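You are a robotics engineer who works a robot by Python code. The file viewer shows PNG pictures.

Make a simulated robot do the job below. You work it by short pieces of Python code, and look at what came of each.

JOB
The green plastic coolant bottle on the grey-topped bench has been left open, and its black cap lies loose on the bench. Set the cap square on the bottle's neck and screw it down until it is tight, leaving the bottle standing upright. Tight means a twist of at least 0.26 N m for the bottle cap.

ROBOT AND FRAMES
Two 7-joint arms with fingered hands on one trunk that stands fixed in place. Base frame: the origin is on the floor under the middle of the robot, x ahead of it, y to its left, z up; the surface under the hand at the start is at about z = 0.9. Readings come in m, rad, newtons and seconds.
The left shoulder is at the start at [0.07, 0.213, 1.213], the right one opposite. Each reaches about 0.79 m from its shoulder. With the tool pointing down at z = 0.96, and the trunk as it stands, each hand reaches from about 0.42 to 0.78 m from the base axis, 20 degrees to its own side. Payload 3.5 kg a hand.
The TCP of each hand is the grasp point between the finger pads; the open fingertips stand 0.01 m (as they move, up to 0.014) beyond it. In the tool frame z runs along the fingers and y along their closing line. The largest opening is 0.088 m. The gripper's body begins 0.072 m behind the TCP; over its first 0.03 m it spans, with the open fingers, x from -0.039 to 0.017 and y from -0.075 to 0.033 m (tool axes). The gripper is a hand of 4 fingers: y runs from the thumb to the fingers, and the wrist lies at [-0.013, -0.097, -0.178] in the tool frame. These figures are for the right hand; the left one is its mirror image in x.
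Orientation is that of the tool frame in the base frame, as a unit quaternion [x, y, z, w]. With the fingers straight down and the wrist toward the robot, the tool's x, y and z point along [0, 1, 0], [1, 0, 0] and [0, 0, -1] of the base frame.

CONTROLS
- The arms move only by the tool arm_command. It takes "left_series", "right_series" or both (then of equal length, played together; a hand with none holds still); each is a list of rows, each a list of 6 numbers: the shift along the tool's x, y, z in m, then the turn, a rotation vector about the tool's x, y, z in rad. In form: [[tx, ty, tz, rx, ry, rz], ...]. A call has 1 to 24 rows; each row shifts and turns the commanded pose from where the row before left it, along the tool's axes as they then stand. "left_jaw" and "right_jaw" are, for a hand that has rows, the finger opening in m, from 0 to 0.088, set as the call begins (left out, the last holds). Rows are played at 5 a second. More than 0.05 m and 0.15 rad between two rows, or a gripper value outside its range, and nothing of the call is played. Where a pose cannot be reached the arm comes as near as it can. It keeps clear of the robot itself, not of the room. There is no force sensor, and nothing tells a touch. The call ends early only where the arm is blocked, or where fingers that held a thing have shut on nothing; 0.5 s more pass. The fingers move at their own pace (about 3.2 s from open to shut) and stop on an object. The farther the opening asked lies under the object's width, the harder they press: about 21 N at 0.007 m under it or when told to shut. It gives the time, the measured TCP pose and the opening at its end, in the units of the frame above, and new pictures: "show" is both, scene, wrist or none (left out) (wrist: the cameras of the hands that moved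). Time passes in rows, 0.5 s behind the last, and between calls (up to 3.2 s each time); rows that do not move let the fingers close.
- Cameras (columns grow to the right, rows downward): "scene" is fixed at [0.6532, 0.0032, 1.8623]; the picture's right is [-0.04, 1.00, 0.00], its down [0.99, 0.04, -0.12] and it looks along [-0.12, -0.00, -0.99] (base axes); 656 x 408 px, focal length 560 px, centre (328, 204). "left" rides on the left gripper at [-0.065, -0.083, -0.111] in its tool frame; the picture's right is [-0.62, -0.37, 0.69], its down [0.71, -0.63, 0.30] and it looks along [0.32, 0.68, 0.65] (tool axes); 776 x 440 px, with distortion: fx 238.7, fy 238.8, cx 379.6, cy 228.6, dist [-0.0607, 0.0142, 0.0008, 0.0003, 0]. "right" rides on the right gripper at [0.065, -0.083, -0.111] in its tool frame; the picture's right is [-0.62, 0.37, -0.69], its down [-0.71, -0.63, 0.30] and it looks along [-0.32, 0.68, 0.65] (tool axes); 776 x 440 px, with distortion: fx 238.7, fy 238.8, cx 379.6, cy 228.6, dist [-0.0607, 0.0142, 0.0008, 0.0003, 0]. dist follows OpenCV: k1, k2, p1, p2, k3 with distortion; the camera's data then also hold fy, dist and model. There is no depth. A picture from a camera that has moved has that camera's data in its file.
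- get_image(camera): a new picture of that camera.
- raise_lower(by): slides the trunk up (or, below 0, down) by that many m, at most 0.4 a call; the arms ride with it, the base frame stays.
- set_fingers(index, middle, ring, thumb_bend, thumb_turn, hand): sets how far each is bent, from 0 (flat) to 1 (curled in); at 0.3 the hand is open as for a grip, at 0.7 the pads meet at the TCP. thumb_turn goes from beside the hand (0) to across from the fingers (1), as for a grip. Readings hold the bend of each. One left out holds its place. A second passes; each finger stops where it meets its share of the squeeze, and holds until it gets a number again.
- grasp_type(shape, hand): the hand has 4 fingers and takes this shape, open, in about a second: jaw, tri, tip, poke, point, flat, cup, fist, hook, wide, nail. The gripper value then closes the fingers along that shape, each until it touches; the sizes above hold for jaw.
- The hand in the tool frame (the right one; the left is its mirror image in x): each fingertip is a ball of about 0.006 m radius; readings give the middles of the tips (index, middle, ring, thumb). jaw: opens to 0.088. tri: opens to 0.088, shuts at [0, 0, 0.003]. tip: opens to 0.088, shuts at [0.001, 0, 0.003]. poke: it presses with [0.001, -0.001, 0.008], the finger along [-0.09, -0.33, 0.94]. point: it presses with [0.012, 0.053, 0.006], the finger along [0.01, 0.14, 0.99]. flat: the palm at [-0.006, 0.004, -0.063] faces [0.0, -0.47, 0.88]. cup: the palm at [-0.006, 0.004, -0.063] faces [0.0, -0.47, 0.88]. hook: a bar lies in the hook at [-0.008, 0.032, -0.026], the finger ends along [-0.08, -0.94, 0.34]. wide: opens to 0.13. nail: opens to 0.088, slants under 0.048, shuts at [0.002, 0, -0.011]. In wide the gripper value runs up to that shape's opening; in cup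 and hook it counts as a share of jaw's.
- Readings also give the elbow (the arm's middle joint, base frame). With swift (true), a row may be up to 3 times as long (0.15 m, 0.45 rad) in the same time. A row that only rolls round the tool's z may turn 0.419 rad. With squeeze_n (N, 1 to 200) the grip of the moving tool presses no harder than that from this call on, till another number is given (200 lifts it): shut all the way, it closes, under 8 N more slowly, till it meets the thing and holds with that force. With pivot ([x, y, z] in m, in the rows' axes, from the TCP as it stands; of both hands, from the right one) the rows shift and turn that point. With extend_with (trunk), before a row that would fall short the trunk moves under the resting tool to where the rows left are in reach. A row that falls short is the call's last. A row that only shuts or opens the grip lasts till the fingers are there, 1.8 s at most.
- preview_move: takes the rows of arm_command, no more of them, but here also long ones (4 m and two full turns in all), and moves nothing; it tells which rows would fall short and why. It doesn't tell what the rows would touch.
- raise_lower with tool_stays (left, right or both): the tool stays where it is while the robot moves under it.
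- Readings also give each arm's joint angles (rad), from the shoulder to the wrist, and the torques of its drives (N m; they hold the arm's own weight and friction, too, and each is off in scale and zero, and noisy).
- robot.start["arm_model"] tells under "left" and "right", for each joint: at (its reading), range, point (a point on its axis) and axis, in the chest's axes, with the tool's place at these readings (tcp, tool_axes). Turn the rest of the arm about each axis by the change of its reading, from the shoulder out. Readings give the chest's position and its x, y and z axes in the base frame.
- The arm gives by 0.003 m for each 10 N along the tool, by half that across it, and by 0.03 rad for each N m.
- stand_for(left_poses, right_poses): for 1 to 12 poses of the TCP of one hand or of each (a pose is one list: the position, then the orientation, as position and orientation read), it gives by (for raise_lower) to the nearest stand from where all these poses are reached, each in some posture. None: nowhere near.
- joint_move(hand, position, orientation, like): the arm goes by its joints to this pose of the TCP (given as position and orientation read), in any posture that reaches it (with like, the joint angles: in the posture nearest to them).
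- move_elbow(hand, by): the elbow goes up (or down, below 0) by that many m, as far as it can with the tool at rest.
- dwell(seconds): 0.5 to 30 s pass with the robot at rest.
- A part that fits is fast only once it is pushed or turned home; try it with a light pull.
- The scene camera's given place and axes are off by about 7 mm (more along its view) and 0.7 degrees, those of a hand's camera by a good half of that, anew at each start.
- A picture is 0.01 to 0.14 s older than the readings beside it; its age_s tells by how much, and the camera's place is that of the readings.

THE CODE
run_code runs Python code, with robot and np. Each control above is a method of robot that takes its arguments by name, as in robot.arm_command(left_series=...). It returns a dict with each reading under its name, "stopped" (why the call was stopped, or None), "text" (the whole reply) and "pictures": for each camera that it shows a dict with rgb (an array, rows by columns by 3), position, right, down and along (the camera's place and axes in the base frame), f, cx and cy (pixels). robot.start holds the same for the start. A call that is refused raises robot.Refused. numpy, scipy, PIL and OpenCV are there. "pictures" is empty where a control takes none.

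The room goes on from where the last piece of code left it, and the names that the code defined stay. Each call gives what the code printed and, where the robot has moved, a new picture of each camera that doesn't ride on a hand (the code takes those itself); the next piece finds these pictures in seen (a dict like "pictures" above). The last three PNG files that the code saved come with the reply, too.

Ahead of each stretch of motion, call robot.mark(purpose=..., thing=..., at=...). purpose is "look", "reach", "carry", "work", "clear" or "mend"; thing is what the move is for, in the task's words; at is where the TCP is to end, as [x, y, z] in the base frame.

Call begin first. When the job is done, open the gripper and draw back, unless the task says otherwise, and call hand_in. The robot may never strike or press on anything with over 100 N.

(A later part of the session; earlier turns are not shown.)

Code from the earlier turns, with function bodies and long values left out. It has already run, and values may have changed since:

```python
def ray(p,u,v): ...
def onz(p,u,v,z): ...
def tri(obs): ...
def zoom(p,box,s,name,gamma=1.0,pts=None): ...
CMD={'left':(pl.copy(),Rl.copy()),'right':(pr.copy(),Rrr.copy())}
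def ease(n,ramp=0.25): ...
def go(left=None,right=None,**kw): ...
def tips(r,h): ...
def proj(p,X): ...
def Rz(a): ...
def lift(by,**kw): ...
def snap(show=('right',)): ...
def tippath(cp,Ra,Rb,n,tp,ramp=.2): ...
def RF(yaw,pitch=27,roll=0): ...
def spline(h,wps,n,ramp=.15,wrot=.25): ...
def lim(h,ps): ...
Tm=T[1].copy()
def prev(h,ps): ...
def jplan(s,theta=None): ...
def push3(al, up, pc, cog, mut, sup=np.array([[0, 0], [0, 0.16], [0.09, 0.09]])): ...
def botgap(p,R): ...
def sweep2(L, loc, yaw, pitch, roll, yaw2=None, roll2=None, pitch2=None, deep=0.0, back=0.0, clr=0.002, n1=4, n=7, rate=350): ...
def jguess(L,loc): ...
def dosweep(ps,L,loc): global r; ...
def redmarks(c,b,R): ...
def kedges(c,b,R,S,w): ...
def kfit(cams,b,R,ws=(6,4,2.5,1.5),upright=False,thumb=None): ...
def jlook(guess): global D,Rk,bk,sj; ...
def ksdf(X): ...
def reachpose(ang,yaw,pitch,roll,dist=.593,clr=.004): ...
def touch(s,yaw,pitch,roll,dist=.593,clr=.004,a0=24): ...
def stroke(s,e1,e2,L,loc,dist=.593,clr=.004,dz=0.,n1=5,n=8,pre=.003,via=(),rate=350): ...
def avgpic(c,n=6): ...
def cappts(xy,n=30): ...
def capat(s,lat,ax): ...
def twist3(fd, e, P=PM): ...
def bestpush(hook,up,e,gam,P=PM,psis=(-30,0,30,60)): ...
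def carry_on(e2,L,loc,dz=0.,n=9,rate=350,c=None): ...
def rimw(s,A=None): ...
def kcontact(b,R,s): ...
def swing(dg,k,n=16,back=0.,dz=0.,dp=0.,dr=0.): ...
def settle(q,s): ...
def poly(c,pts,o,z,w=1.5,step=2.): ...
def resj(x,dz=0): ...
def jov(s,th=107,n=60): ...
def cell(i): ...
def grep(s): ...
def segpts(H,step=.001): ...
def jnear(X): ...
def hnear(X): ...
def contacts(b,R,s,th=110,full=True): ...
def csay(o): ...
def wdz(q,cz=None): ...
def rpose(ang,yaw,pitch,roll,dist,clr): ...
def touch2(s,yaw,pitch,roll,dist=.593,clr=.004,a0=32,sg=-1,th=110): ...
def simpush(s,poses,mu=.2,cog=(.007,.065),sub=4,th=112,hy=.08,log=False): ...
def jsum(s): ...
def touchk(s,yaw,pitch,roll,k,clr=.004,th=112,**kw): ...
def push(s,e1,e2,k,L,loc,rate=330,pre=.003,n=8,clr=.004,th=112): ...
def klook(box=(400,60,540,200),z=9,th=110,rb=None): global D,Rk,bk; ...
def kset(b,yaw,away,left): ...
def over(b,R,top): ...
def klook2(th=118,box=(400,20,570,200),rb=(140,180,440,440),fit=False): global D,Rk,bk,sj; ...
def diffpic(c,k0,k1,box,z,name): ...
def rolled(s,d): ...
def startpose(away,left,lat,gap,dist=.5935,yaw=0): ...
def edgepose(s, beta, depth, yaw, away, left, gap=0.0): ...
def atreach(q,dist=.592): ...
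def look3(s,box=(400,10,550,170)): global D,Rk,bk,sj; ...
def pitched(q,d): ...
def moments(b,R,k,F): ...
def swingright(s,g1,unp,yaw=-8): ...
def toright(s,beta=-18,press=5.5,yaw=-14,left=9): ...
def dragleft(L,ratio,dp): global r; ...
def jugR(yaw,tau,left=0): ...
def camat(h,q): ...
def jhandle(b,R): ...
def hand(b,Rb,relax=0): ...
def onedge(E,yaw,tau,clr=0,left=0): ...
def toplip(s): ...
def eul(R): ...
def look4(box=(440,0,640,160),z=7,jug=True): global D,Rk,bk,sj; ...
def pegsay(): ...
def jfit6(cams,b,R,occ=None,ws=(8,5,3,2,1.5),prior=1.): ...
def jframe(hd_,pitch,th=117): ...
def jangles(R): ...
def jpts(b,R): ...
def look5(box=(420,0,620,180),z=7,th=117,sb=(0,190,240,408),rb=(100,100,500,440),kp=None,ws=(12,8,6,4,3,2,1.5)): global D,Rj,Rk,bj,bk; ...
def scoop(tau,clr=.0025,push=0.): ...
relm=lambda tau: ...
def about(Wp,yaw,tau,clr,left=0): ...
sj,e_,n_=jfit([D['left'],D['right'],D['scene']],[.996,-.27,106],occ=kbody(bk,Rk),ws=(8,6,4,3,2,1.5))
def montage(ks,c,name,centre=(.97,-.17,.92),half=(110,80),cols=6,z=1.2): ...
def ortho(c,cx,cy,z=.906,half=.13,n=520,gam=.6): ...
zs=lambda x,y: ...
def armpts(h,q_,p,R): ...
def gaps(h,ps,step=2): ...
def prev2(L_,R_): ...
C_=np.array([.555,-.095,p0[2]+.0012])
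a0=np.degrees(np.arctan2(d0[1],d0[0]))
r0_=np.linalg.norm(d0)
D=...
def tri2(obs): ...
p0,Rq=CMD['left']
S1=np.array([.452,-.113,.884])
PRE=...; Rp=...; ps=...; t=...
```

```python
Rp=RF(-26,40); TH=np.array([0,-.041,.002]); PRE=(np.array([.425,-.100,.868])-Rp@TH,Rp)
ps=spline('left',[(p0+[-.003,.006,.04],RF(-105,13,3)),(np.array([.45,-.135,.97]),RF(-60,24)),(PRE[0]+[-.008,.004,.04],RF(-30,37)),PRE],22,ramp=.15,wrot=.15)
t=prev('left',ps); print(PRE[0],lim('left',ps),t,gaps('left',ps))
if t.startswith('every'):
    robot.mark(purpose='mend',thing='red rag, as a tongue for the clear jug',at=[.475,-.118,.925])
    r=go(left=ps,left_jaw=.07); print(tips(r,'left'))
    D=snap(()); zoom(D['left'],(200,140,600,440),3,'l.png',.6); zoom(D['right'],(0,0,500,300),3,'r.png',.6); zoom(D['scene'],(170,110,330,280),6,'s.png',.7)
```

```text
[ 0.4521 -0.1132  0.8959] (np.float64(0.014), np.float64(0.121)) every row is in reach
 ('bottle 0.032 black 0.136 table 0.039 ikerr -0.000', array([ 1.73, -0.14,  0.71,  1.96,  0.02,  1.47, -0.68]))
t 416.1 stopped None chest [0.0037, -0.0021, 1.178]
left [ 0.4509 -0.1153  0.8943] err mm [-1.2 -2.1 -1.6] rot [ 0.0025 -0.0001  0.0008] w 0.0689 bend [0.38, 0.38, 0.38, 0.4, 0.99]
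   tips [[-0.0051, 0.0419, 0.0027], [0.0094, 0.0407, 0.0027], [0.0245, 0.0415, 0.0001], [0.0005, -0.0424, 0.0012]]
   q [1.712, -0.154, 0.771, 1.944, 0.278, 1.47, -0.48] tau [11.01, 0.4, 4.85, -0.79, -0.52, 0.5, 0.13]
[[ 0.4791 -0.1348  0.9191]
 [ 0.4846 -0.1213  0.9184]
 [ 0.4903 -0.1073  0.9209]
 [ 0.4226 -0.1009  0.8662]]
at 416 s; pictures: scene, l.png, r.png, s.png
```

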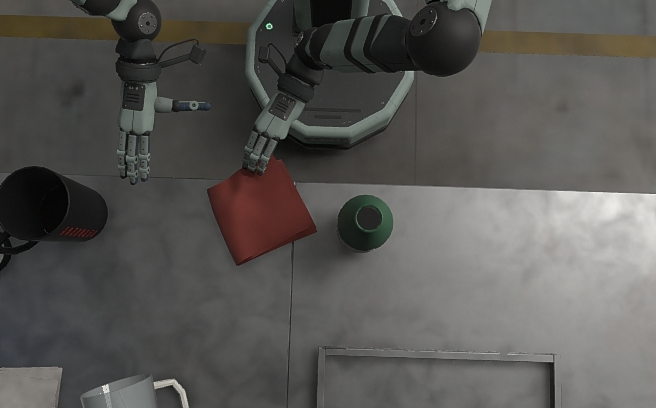

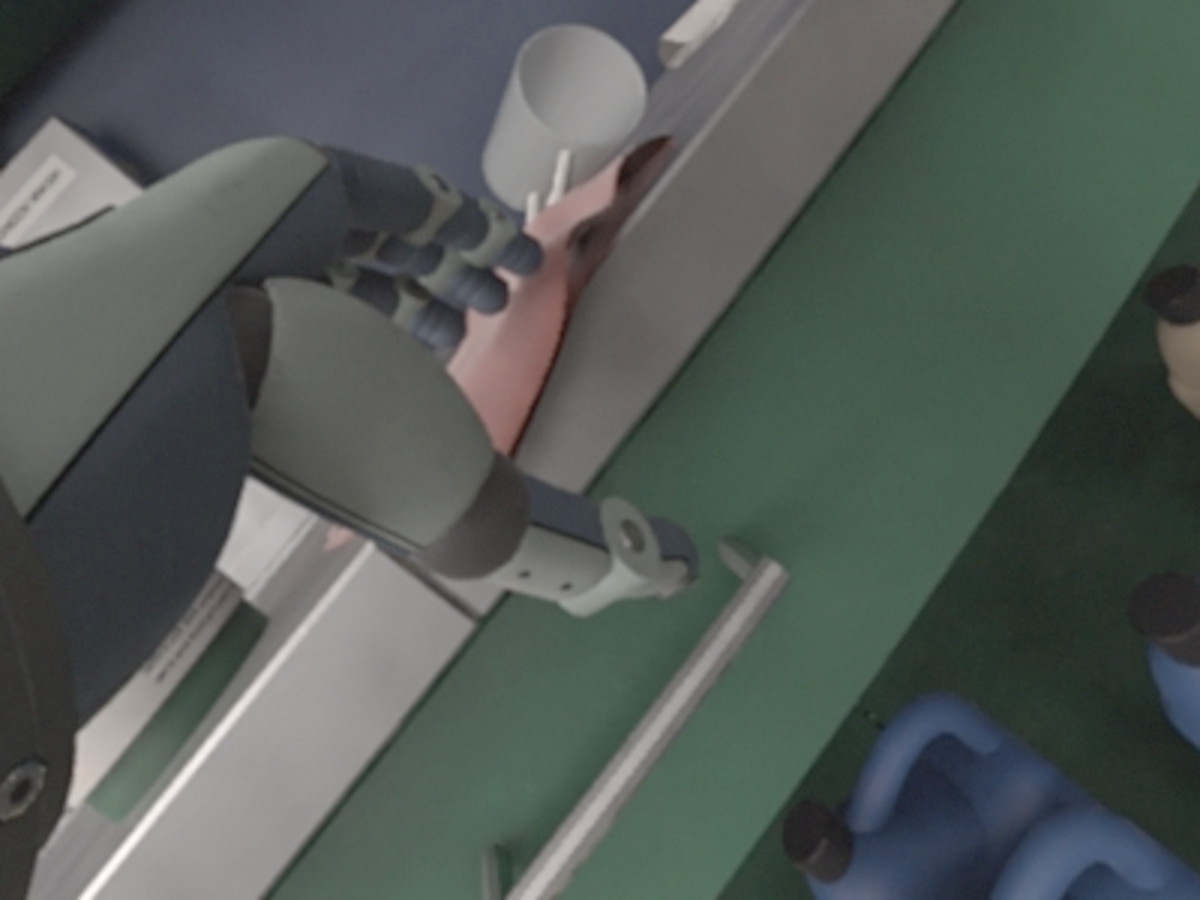

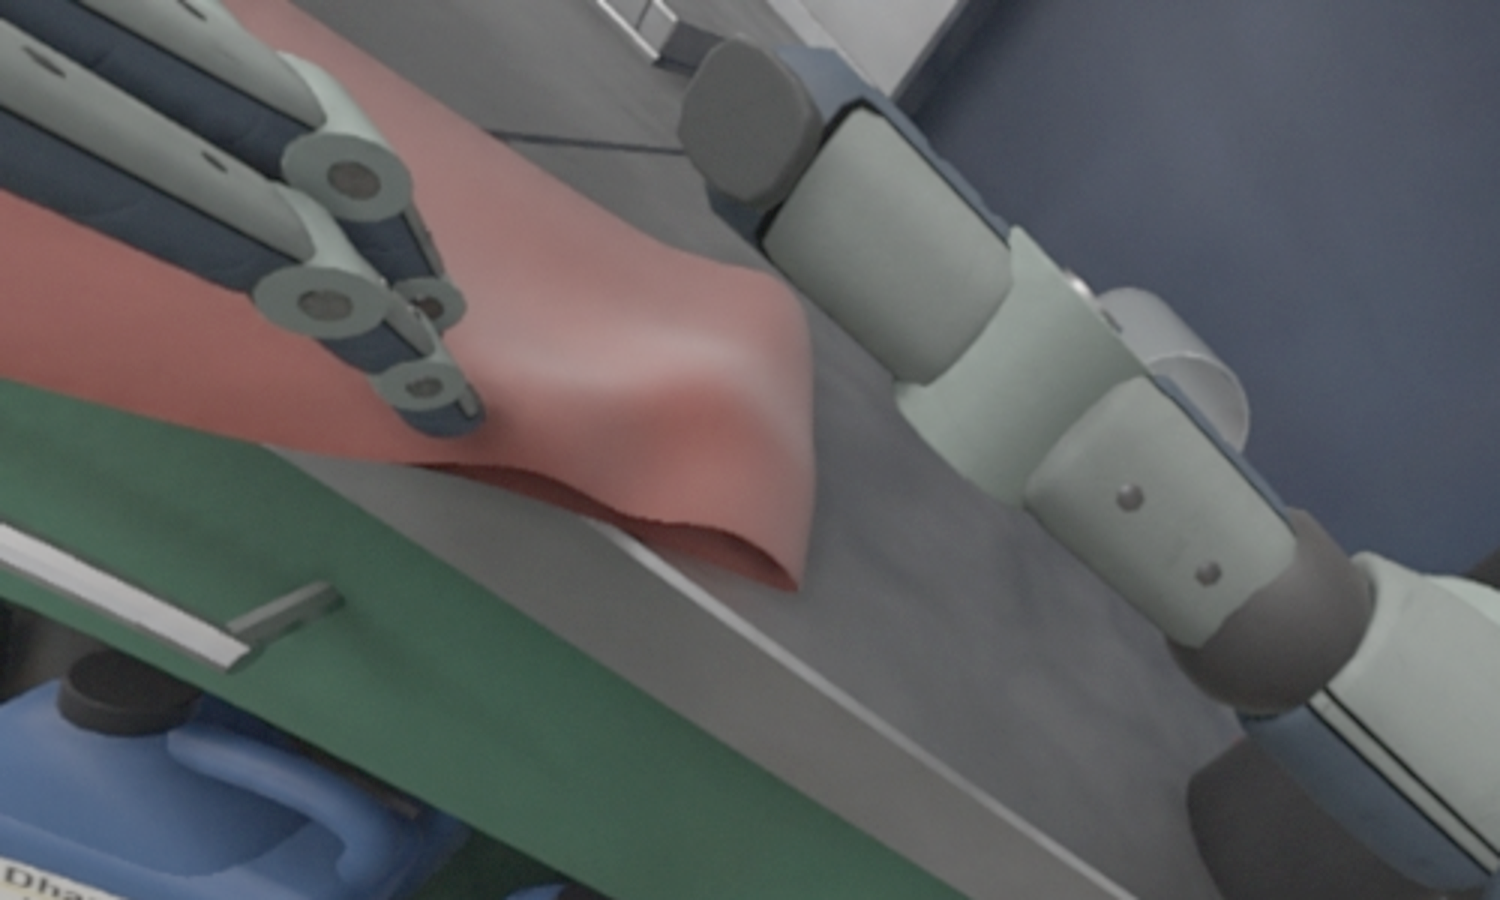

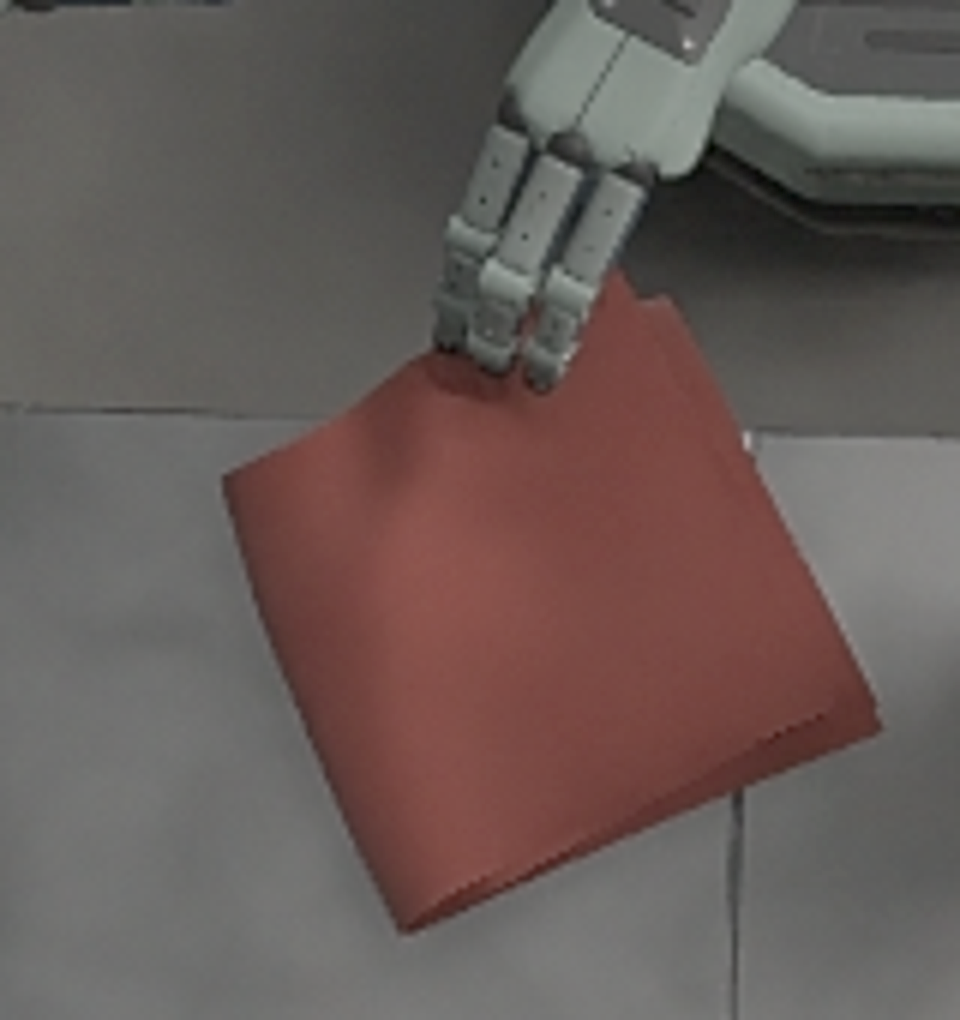

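```python
zs=lambda x,y:(170+x/6,110+y/6)
RC=np.array([onz(D['scene'],*zs(*q),z) for q,z in [((614,264),.89),((668,295),.883),((403,936),.908),((222,480),.906),((882,727),.902)]]); print(RC.round(4))
dg=(RC[2]-(RC[0]+RC[1])/2)*[1,1,0]; print(np.linalg.norm(dg)); dg/=np.linalg.norm(dg); PP=(RC[0]+RC[1])/2+dg*.031; print(PP,np.degrees(np.arctan2(dg[1],dg[0])))
th=lambda y_:np.array([0,-y_,.002])
t0=CMD['left'][0]+Rp@th(.041); t1=np.array([PP[0]+.001,PP[1]+.002,.872])
ps=[(t0+(t1-t0)*np.array([s,s**.6,s])-Rp@th(.041),Rp) for s in ease(7,.3)]
t2=t1+[0,0,.045]; ps+=[(t1+(t2-t1)*s-Rp@th(.041),Rp) for s in ease(6,.3)]
t=prev('left',ps); print(lim('left',ps),t,gaps('left',ps))
if t.startswith('every'):
    r=go(left=ps); print(tips(r,'left'))
    D=snap(()); zoom(D['left'],(200,140,600,440),3,'l.png',.6); zoom(D['right'],(0,0,500,300),2,'r.png',.6); zoom(D['scene'],(170,110,330,280),5,'s.png',.7)
```

```text
[[ 0.4509 -0.0936  0.89  ]
 [ 0.4582 -0.0778  0.883 ]
 [ 0.6505 -0.1425  0.908 ]
 [ 0.5216 -0.202   0.906 ]
 [ 0.586  -0.0091  0.902 ]]
0.203981327239497
[ 0.4843 -0.0943  0.8865] -16.18185432011848
(np.float64(0.012), np.float64(0.0)) every row is in reach
 ('bottle 0.100 black 0.259 table 0.023 ikerr -0.000', array([ 1.91, -0.09,  0.77,  1.91,  0.27,  1.24, -0.43]))
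t 419.0 stopped None chest [0.0039, -0.0019, 1.178]
left [ 0.5106 -0.1091  0.9462] err mm [-1.8 -3.6  1.3] rot [-0.0001  0.0005 -0.0002] w 0.0689 bend [0.38, 0.38, 0.38, 0.4, 0.99]
   tips [[-0.0051, 0.0419, 0.0027], [0.0094, 0.0407, 0.0027], [0.0245, 0.0415, 0.0001], [0.0005, -0.0424, 0.0012]]
   q [1.902, -0.096, 0.775, 1.901, 0.288, 1.239, -0.419] tau [11.2, 1.8, 4.84, -1.81, -0.39, 0.62, 0.11]
[[ 0.5388 -0.1285  0.9711]
 [ 0.5443 -0.1151  0.9703]
 [ 0.55   -0.101   0.9728]
 [ 0.4823 -0.0947  0.918 ]]
at 419 s; pictures: scene, l.png, r.png, s.png
```

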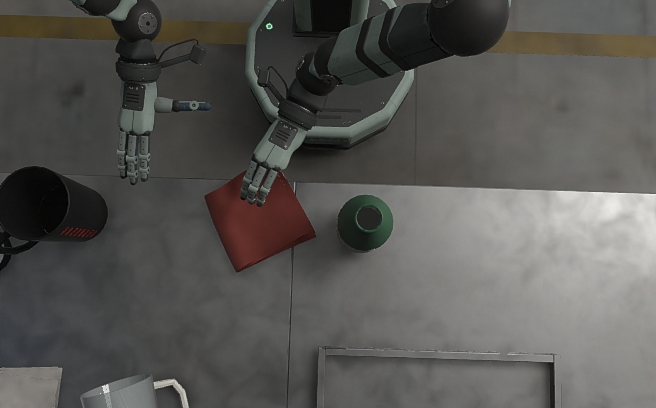

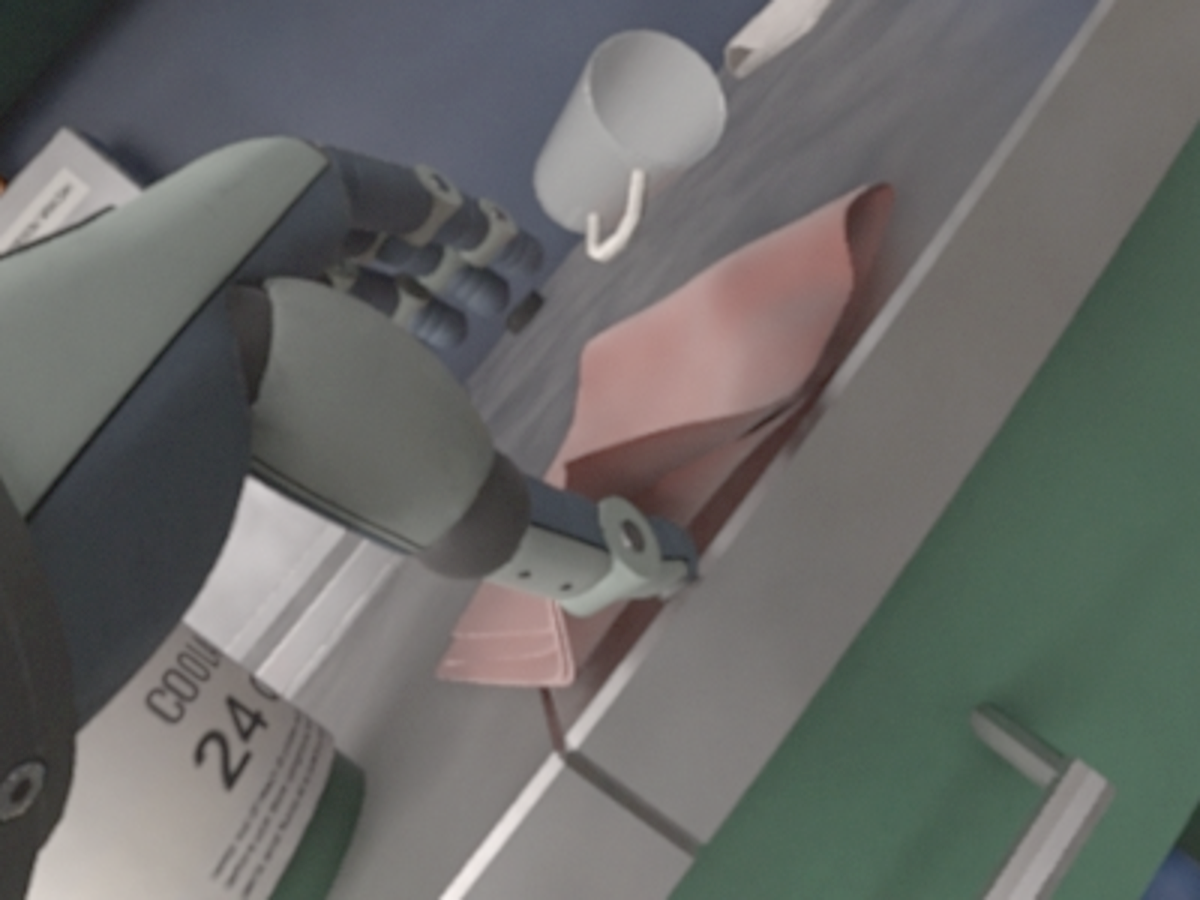

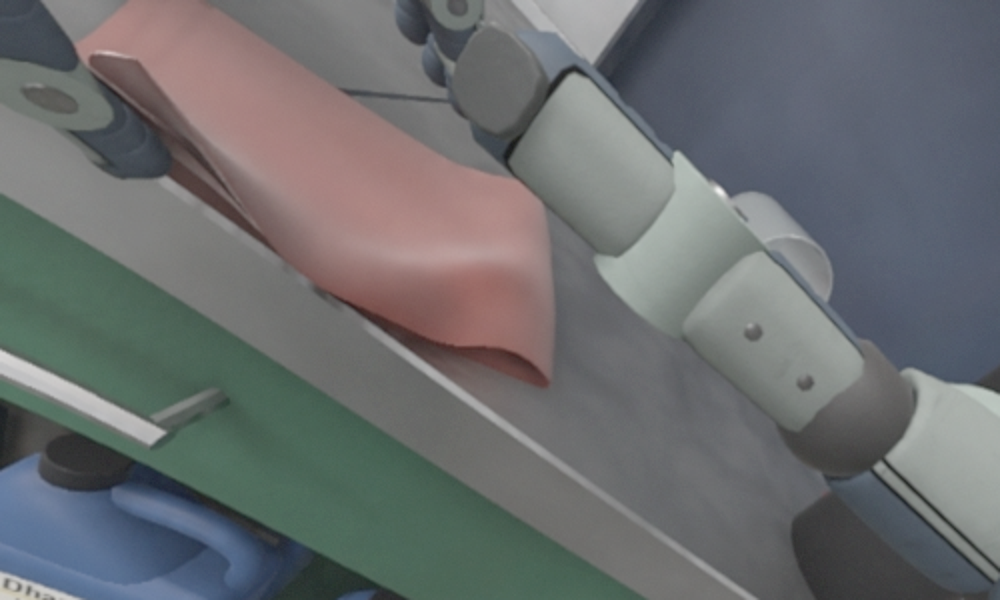

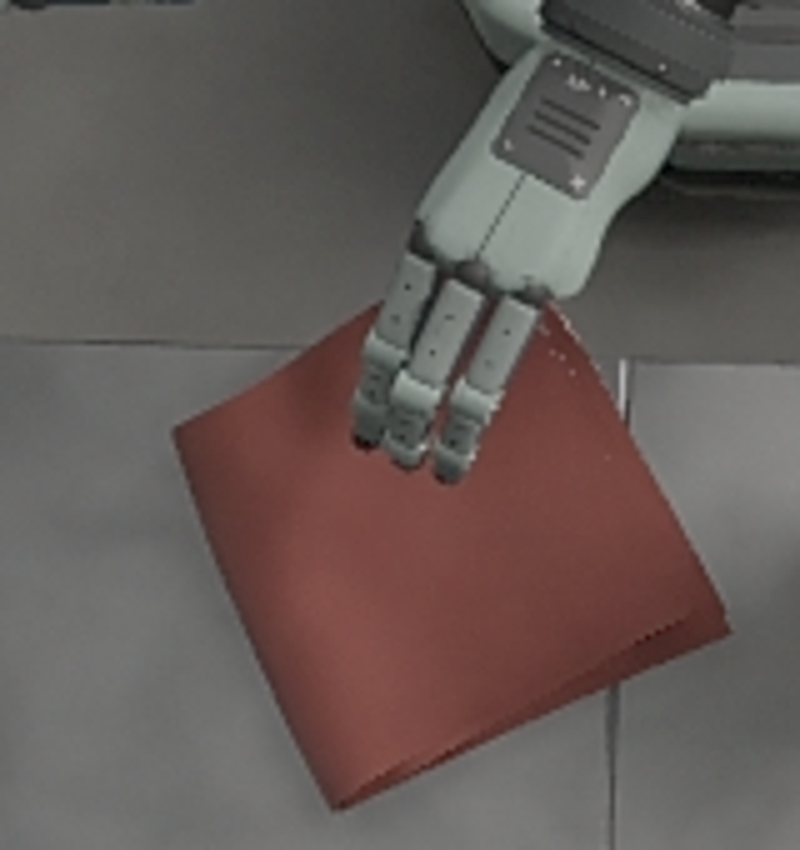

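```python
p0,Rq=CMD['left']
r=go(left=[(p0+np.array([.021,.013,-.003])*s,Rq) for s in ease(5,.3)]); print(tips(r,'left'))
D=snap(()); zoom(D['left'],(200,140,600,440),3,'l.png',.6); zoom(D['right'],(0,0,400,240),3,'r.png',.6); zoom(D['scene'],(170,130,330,300),5,'s.png',.7,proj(D['scene'],tips(r,'left')))
```

```text
t 420.4 stopped None chest [0.0039, -0.0019, 1.178]
left [ 0.5311 -0.094   0.9422] err mm [-2.3 -1.5  0.3] rot [-0.0001  0.0005 -0.0002] w 0.0689 bend [0.38, 0.38, 0.38, 0.4, 0.99]
   tips [[-0.0051, 0.0419, 0.0027], [0.0094, 0.0407, 0.0027], [0.0245, 0.0415, 0.0001], [0.0005, -0.0424, 0.0012]]
   q [1.962, -0.134, 0.646, 1.868, 0.164, 1.182, -0.391] tau [12.21, 1.53, 3.68, -2.47, -0.52, 0.58, 0.17]
[[ 0.5593 -0.1134  0.9671]
 [ 0.5648 -0.1     0.9663]
 [ 0.5705 -0.0859  0.9688]
 [ 0.5028 -0.0796  0.914 ]]
at 420 s; pictures: scene, l.png, r.png, s.png
```

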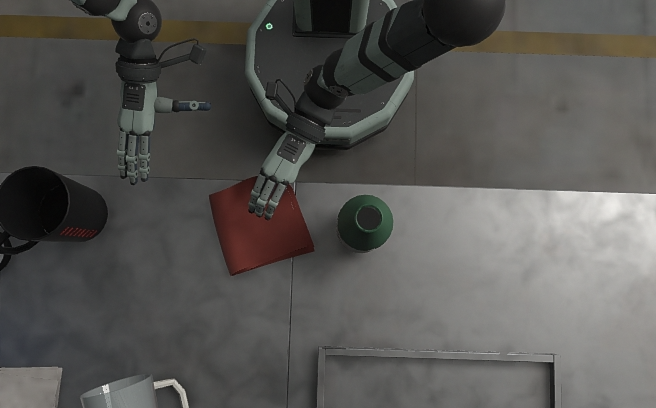

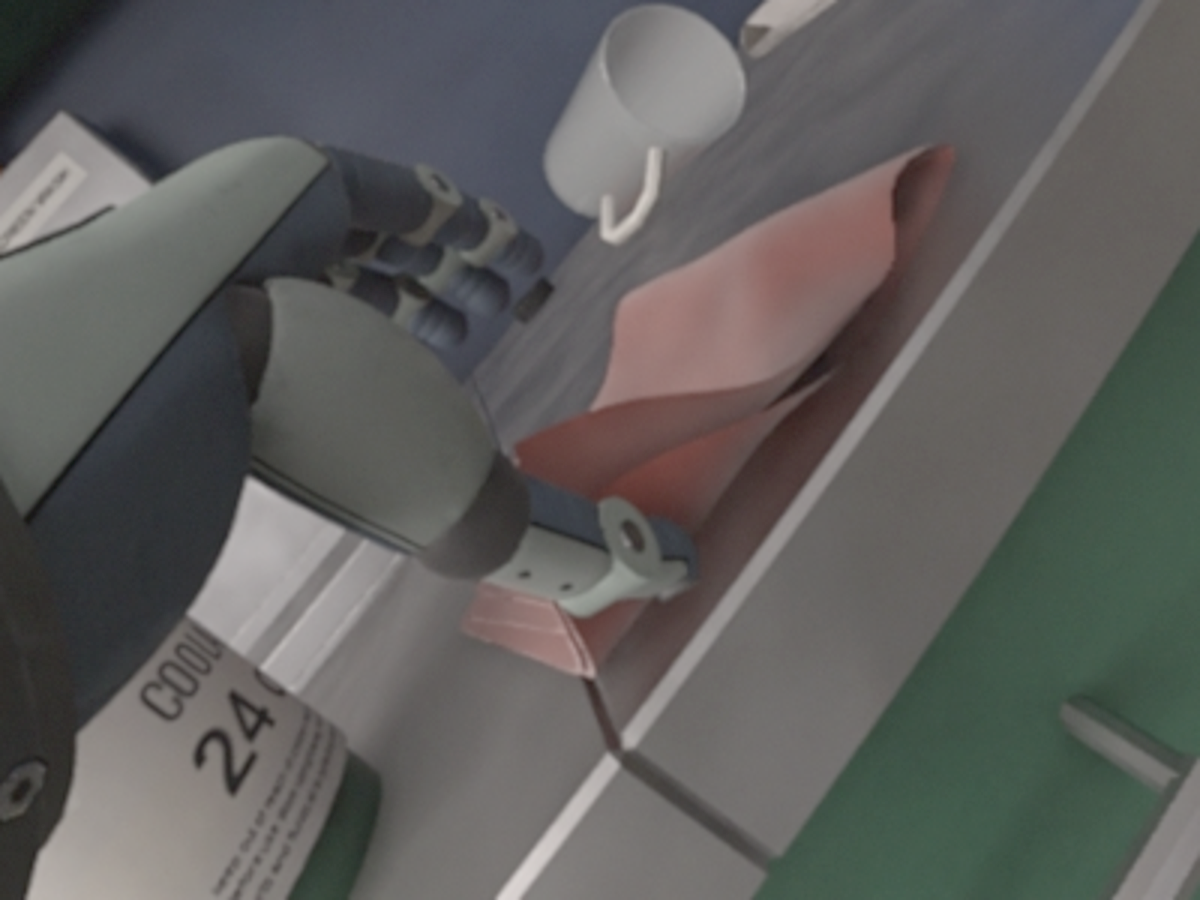

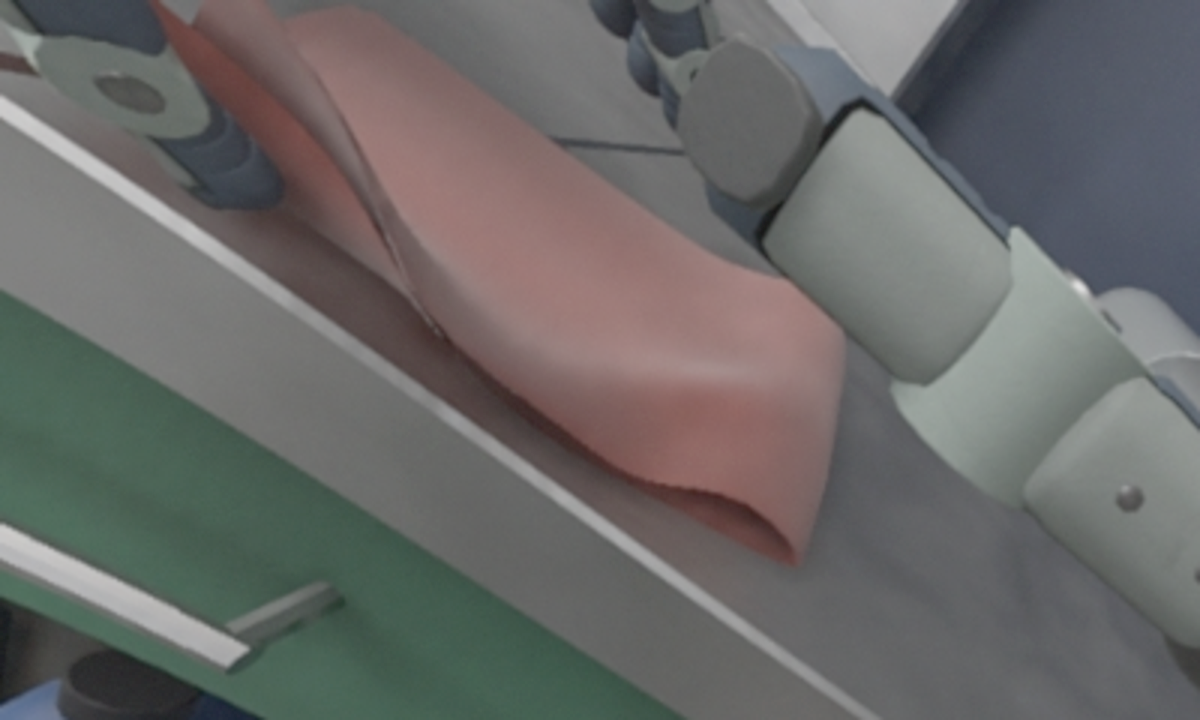

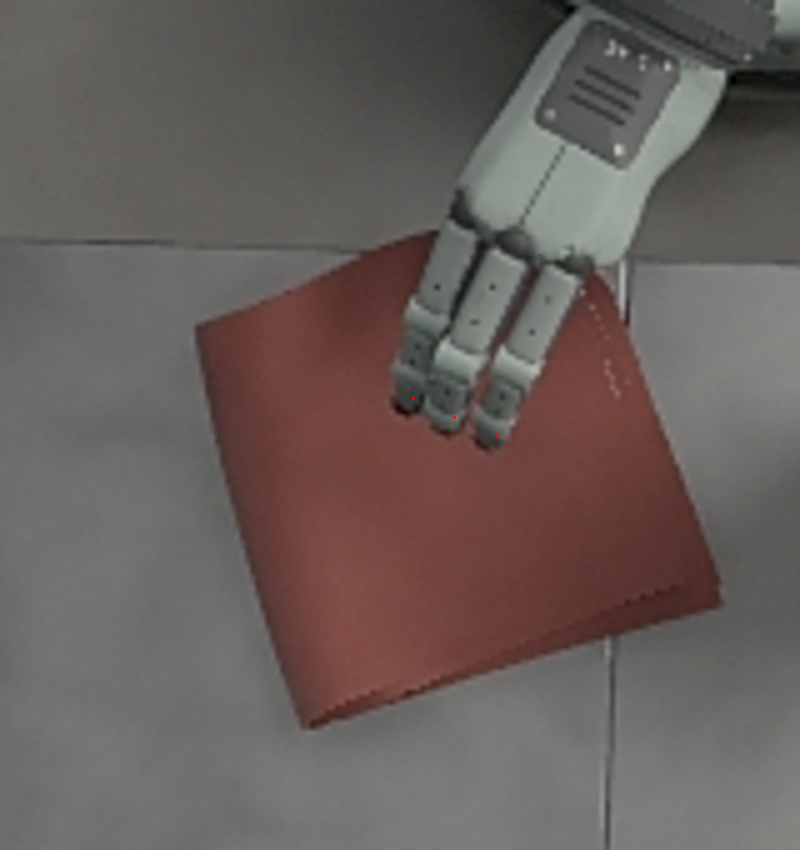

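```python
p0,Rq=CMD['left']
r=go(left=[(p0-Rq[:,1]*.024*min(1,(i+1)/11),Rq) for i in range(15)],left_jaw=0.,squeeze_n=10); print(tips(r,'left'))
D=snap(()); zoom(D['left'],(200,140,600,440),3,'l.png',.6); zoom(D['right'],(0,0,400,240),3,'r.png',.6)
```

```text
t 423.8 stopped None chest [0.0038, -0.0019, 1.178]
left [ 0.5147 -0.0857  0.9279] err mm [-2.2 -1.2  1.4] rot [ 0.0025 -0.0001  0.0008] w 0.0 bend [0.69, 0.71, 0.71, 0.69, 1.0]
   tips [[-0.0076, 0.0027, 0.0035], [0.01, 0.0025, 0.0038], [0.0249, -0.0002, 0.0005], [-0.0008, -0.0116, 0.0024]]
   q [1.939, -0.157, 0.604, 1.909, 0.138, 1.255, -0.379] tau [11.18, 1.58, 3.64, -1.7, -0.39, 0.44, 0.11]
[[ 0.5153 -0.0944  0.9269]
 [ 0.523  -0.0786  0.9266]
 [ 0.5257 -0.0634  0.9274]
 [ 0.5077 -0.0832  0.9186]]
at 424 s; pictures: scene, l.png, r.png
```

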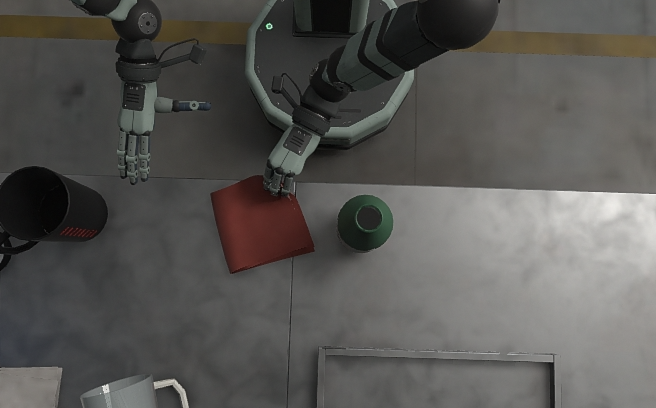

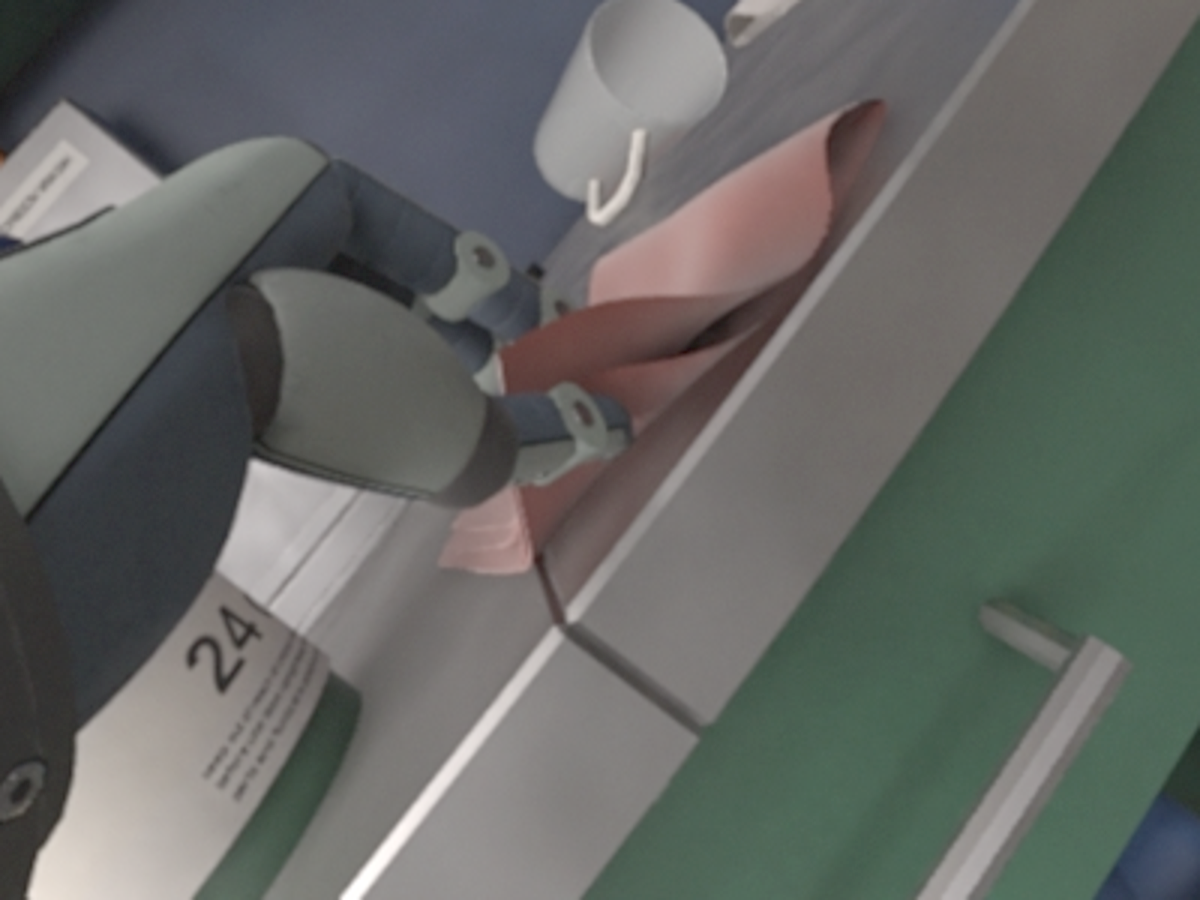

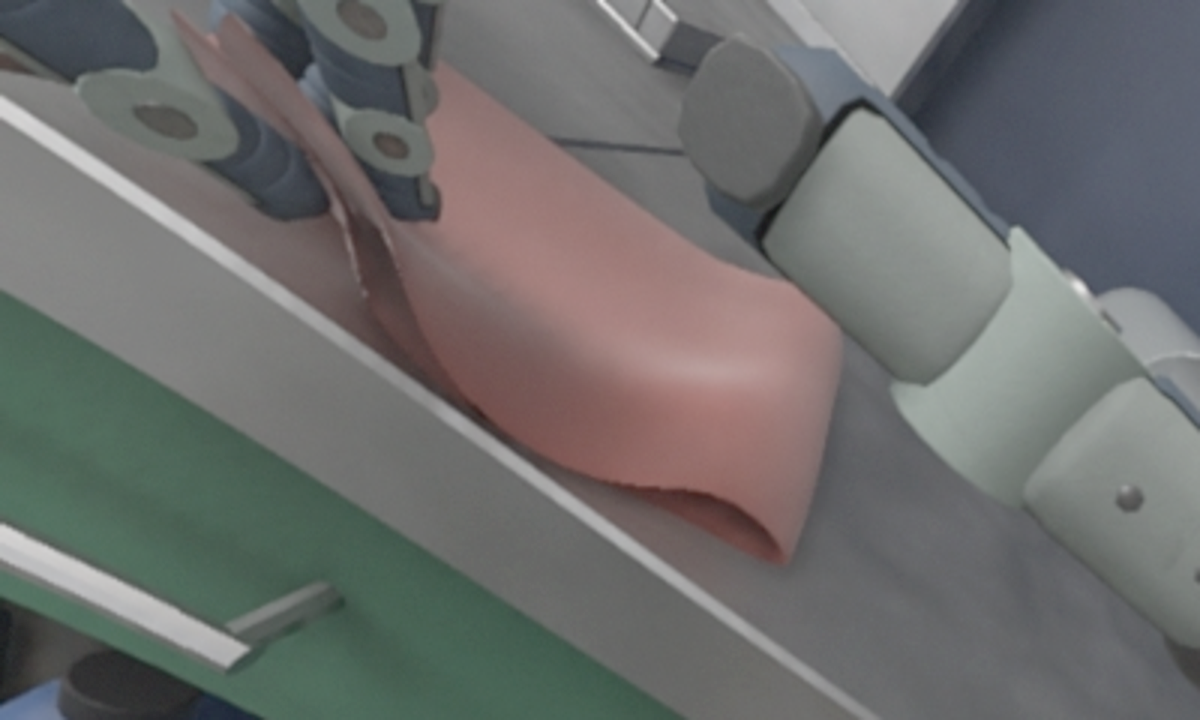

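```python
ps=spline('left',[(np.array([.53,-.095,1.0]),RF(-24,30)),(np.array([.56,-.10,1.16]),RF(-22,18))],16,ramp=.25,wrot=.15)
t=prev('left',ps); print(lim('left',ps),t,gaps('left',ps))
if t.startswith('every'):
    robot.mark(purpose='mend',thing='red rag, as a tongue for the clear jug',at=ps[-1][0].tolist())
    r=go(left=ps); print(tips(r,'left'))
    D=snap(()); zoom(D['left'],(200,140,700,440),3,'l.png',.6); zoom(D['right'],(0,0,776,440),2,'r.png',.6); zoom(D['scene'],(150,110,350,310),4,'s.png',.7)
```

```text
(np.float64(0.02), np.float64(0.045)) every row is in reach
 ('bottle 0.080 black 0.256 table 0.052 ikerr -0.000', array([ 2.32,  0.04,  1.23,  1.54,  0.9 ,  0.13, -0.35]))
t 427.3 stopped None chest [0.003, -0.0023, 1.1764]
left [ 0.5585 -0.1043  1.1597] err mm [-1.5 -4.3 -0.3] rot [ 0.0025 -0.0017  0.0026] w 0.0 bend [0.69, 0.71, 0.71, 0.69, 1.0]
   tips [[-0.0076, 0.0027, 0.0035], [0.01, 0.0025, 0.0038], [0.0227, -0.0001, 0.0008], [-0.0008, -0.0116, 0.0024]]
   q [2.232, 0.056, 1.363, 1.515, 1.019, 0.208, -0.415] tau [11.67, 2.47, 5.26, -4.05, -0.49, 0.52, 0.11]
[[ 0.5591 -0.1127  1.1572]
 [ 0.5655 -0.0963  1.1569]
 [ 0.5671 -0.0833  1.159 ]
 [ 0.5487 -0.1012  1.1538]]
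at 428 s; pictures: scene, l.png, r.png, s.png
```

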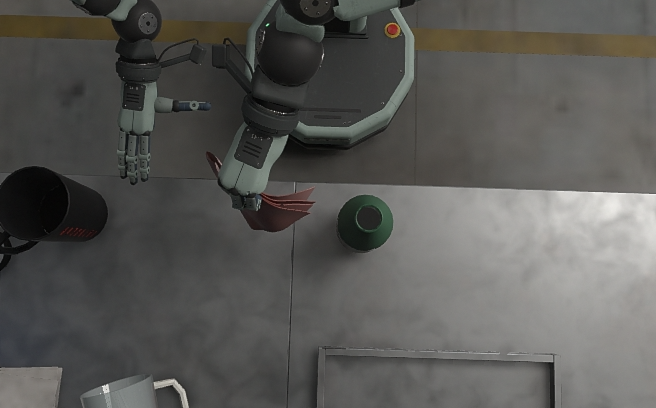

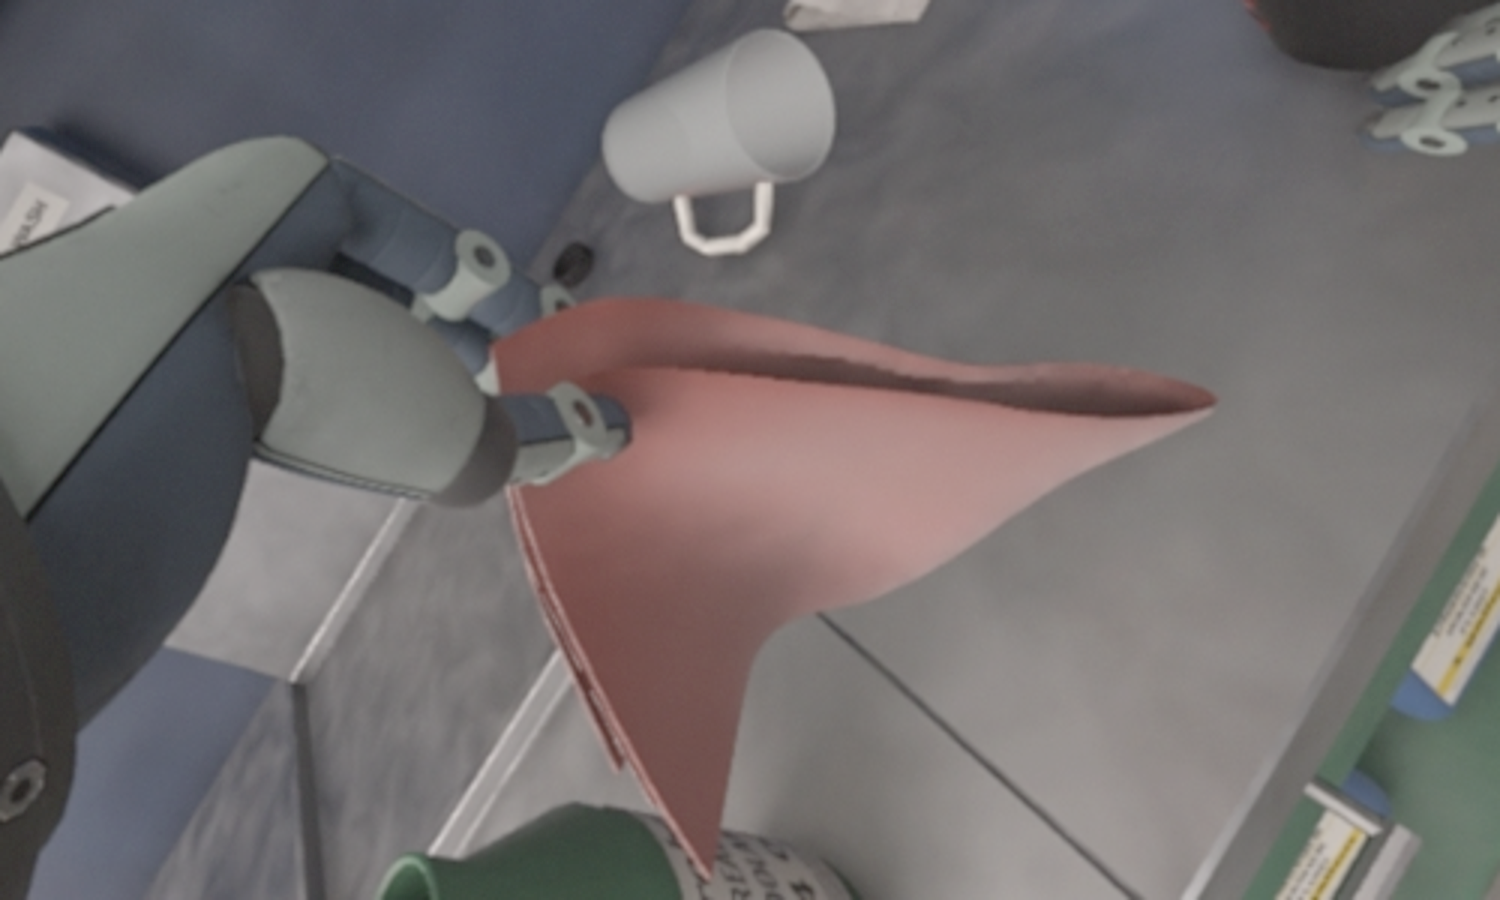

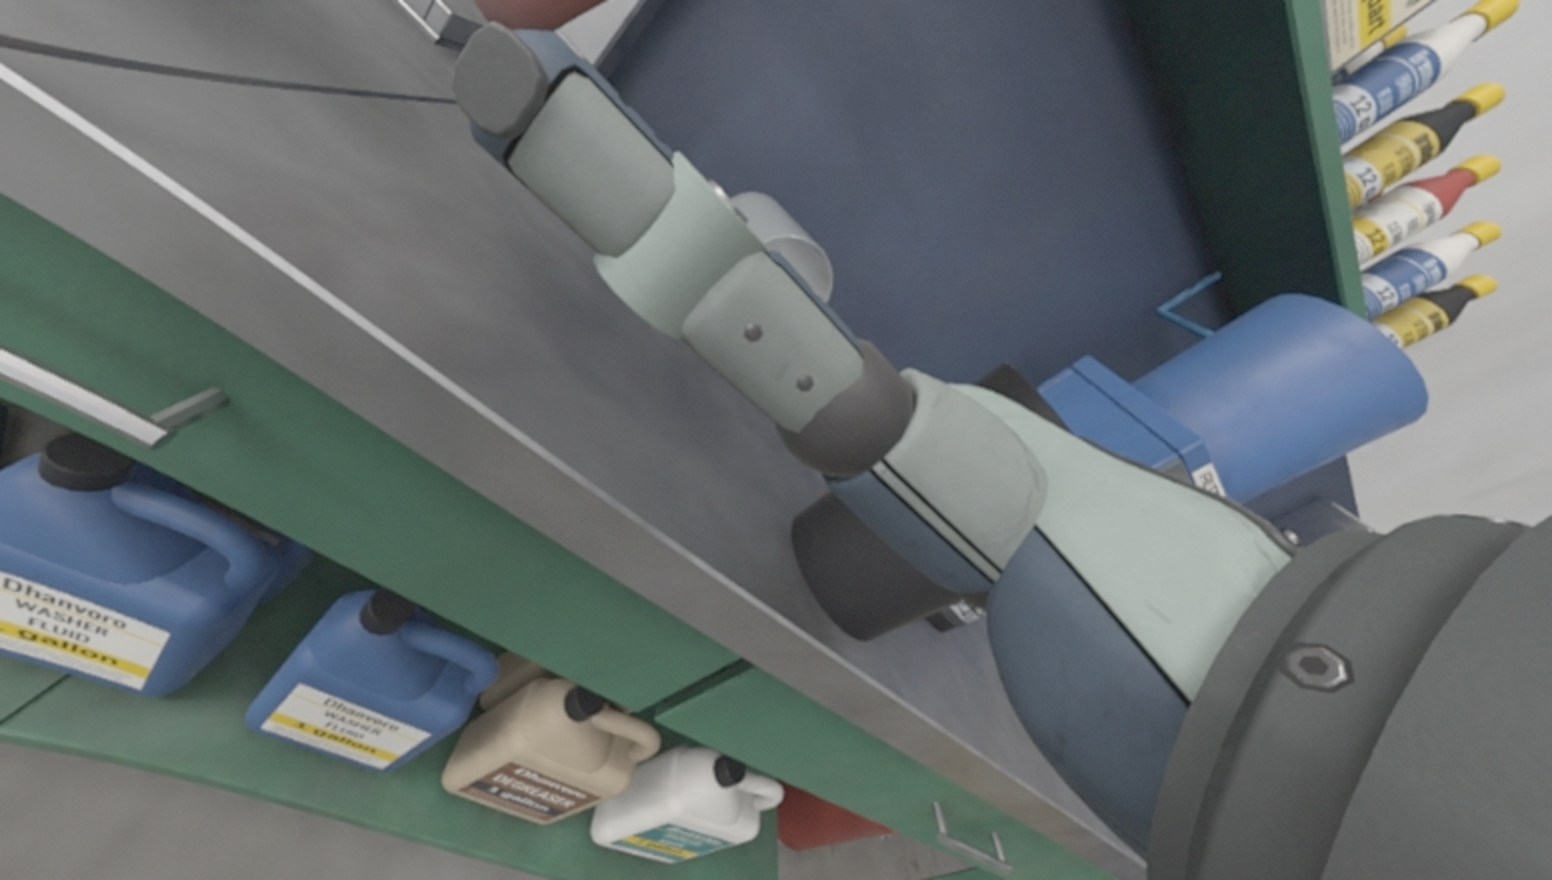

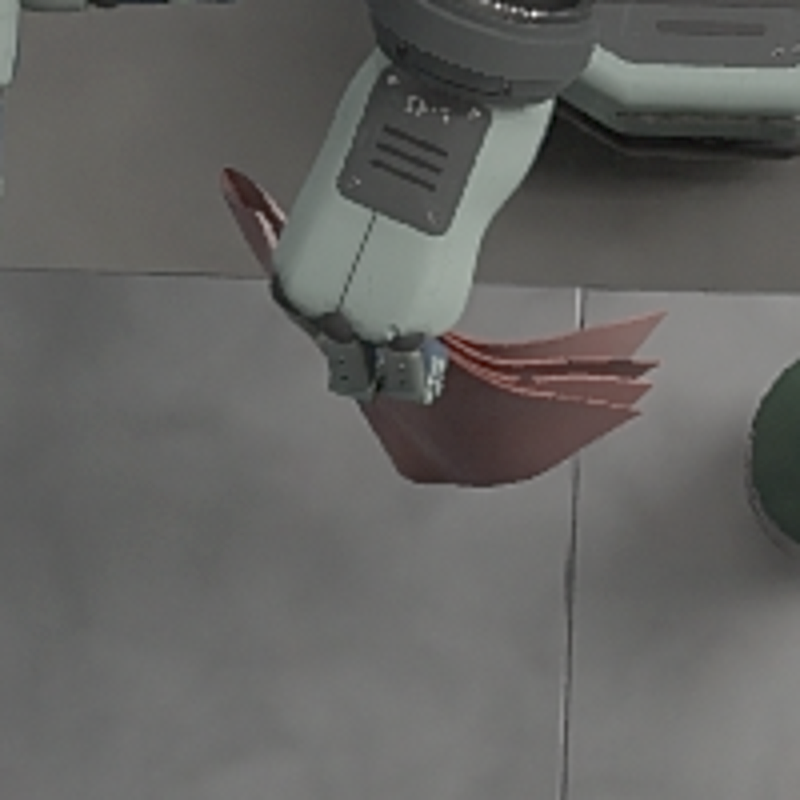

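```python
SHOW=['left','right']
WAIT=(np.array([.50,.0,1.385]),RF(-45,42))
pl_=spline('left',[(np.array([.54,-.08,1.28]),RF(-30,30)),WAIT],18,ramp=.25,wrot=.15)
bj,Rj=jplan(sj,117); T_,B_,E_=jpts(bj,Rj); uh=Rz(sj[2]-90)[:,0]; FL=np.r_[(B_+uh*.025)[:2],.9052]
p,R=CMD['right']; f0=p+R@Tm; Rr=RF(-12,18,4)
ps=[(p,R)]*5+tippath([f0,np.array([.66,-.31,.99]),FL-uh*.06+[0,0,.085]],R,Rr,13,Tm,.3)
t=prev2(pl_,ps); print(t,lim('left',pl_),lim('right',ps),gaps('right',ps))
if t.startswith('every'):
    robot.mark(purpose='mend',thing='clear jug (to fetch the cap that rolled away)',at=(FL-Rr@Tm).tolist())
    r=go(left=pl_,right=ps); r=lift(-.055); cz=r['chest position'][2]
    D=snap(()); zoom(D['left'],(0,0,776,440),2,'l.png',.6); zoom(D['right'],(0,0,776,440),2,'r.png',.6,proj(D['right'],jov(sj,117)))
```

```text
every row is in reach
left fingertips at the last pose, as now bent (base frame): [[0.495, -0.012, 1.384], [0.507, 0.001, 1.383], [0.514, 0.013, 1.384], [0.491, 0.001, 1.374]]
right fingertips at the last pose, as now bent (base frame): [[0.806, -0.306, 0.994], [0.81, -0.324, 0.99], [0.8, -0.34, 0.992], [0.702, -0.201, 1.024]] (np.float64(0.02), np.float64(0.049)) (np.float64(0.032), np.float64(0.008)) ('bottle 0.217 black 0.034 table 0.081 ikerr -0.000', array([ 1.98,  0.27,  0.21,  1.12,  0.17,  0.12, -0.14]))
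t 433.5 stopped None chest [0.0049, -0.0007, 1.1771]
left [ 0.4982 -0.0018  1.3844] err mm [-1.8 -1.8 -0.6] rot [-0.0008  0.0013  0.0033] w 0.0 bend [0.69, 0.71, 0.71, 0.69, 1.0]
   tips [[-0.0076, 0.0027, 0.0035], [0.01, 0.0025, 0.0038], [0.0227, -0.0001, 0.0008], [-0.0013, -0.0117, 0.003]]
   q [2.419, 0.672, 1.599, 1.765, 0.73, -0.038, -0.831] tau [8.42, -2.28, 5.29, -4.01, -1.27, 0.56, 0.1]
right [ 0.7411 -0.2973  0.9581] err mm [ 2.3  0.8 -0.5] rot [ 0.0038 -0.0019 -0.0015] w 0.1354 bend [0.07, 0.08, 0.08, 0.07, 0.02]
   tips [[0.0082, 0.0735, -0.0124], [-0.0088, 0.0803, -0.0079], [-0.0261, 0.0743, -0.0129], [0.0915, -0.0356, -0.0733]]
   q [1.972, 0.269, 0.194, 1.115, 0.15, 0.122, -0.133] tau [16.29, -0.29, 2.09, -4.86, -0.21, 0.67, 0.05]
t 434.9 stopped None chest [0.0045, -0.0003, 1.1228]
left [ 0.4971 -0.0029  1.3304] err mm [0. 0. 0.] rot [-0.0015 -0.0018  0.002 ] w 0.0 bend [0.69, 0.71, 0.71, 0.69, 1.0]
   tips [[-0.0076, 0.0027, 0.0035], [0.01, 0.0025, 0.0038], [0.0227, -0.0001, 0.0008], [-0.0013, -0.0117, 0.003]]
   q [2.412, 0.667, 1.616, 1.758, 0.744, -0.037, -0.836] tau [8.32, -1.42, 5.09, -4.09, -1.27, 0.59, 0.11]
right [ 0.7405 -0.2988  0.9029] err mm [0. 0. 0.] rot [ 0.0023 -0.0031 -0.0017] w 0.1354 bend [0.07, 0.08, 0.08, 0.07, 0.02]
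   tips [[0.0082, 0.0735, -0.0124], [-0.0088, 0.0803, -0.0079], [-0.0261, 0.0743, -0.0129], [0.0915, -0.0356, -0.0733]]
   q [1.974, 0.276, 0.209, 1.117, 0.159, 0.122, -0.145] tau [16.08, -0.54, 2.0, -5.19, -0.29, 0.67, 0.05]
at 436 s; pictures: scene, l.png, r.png
```

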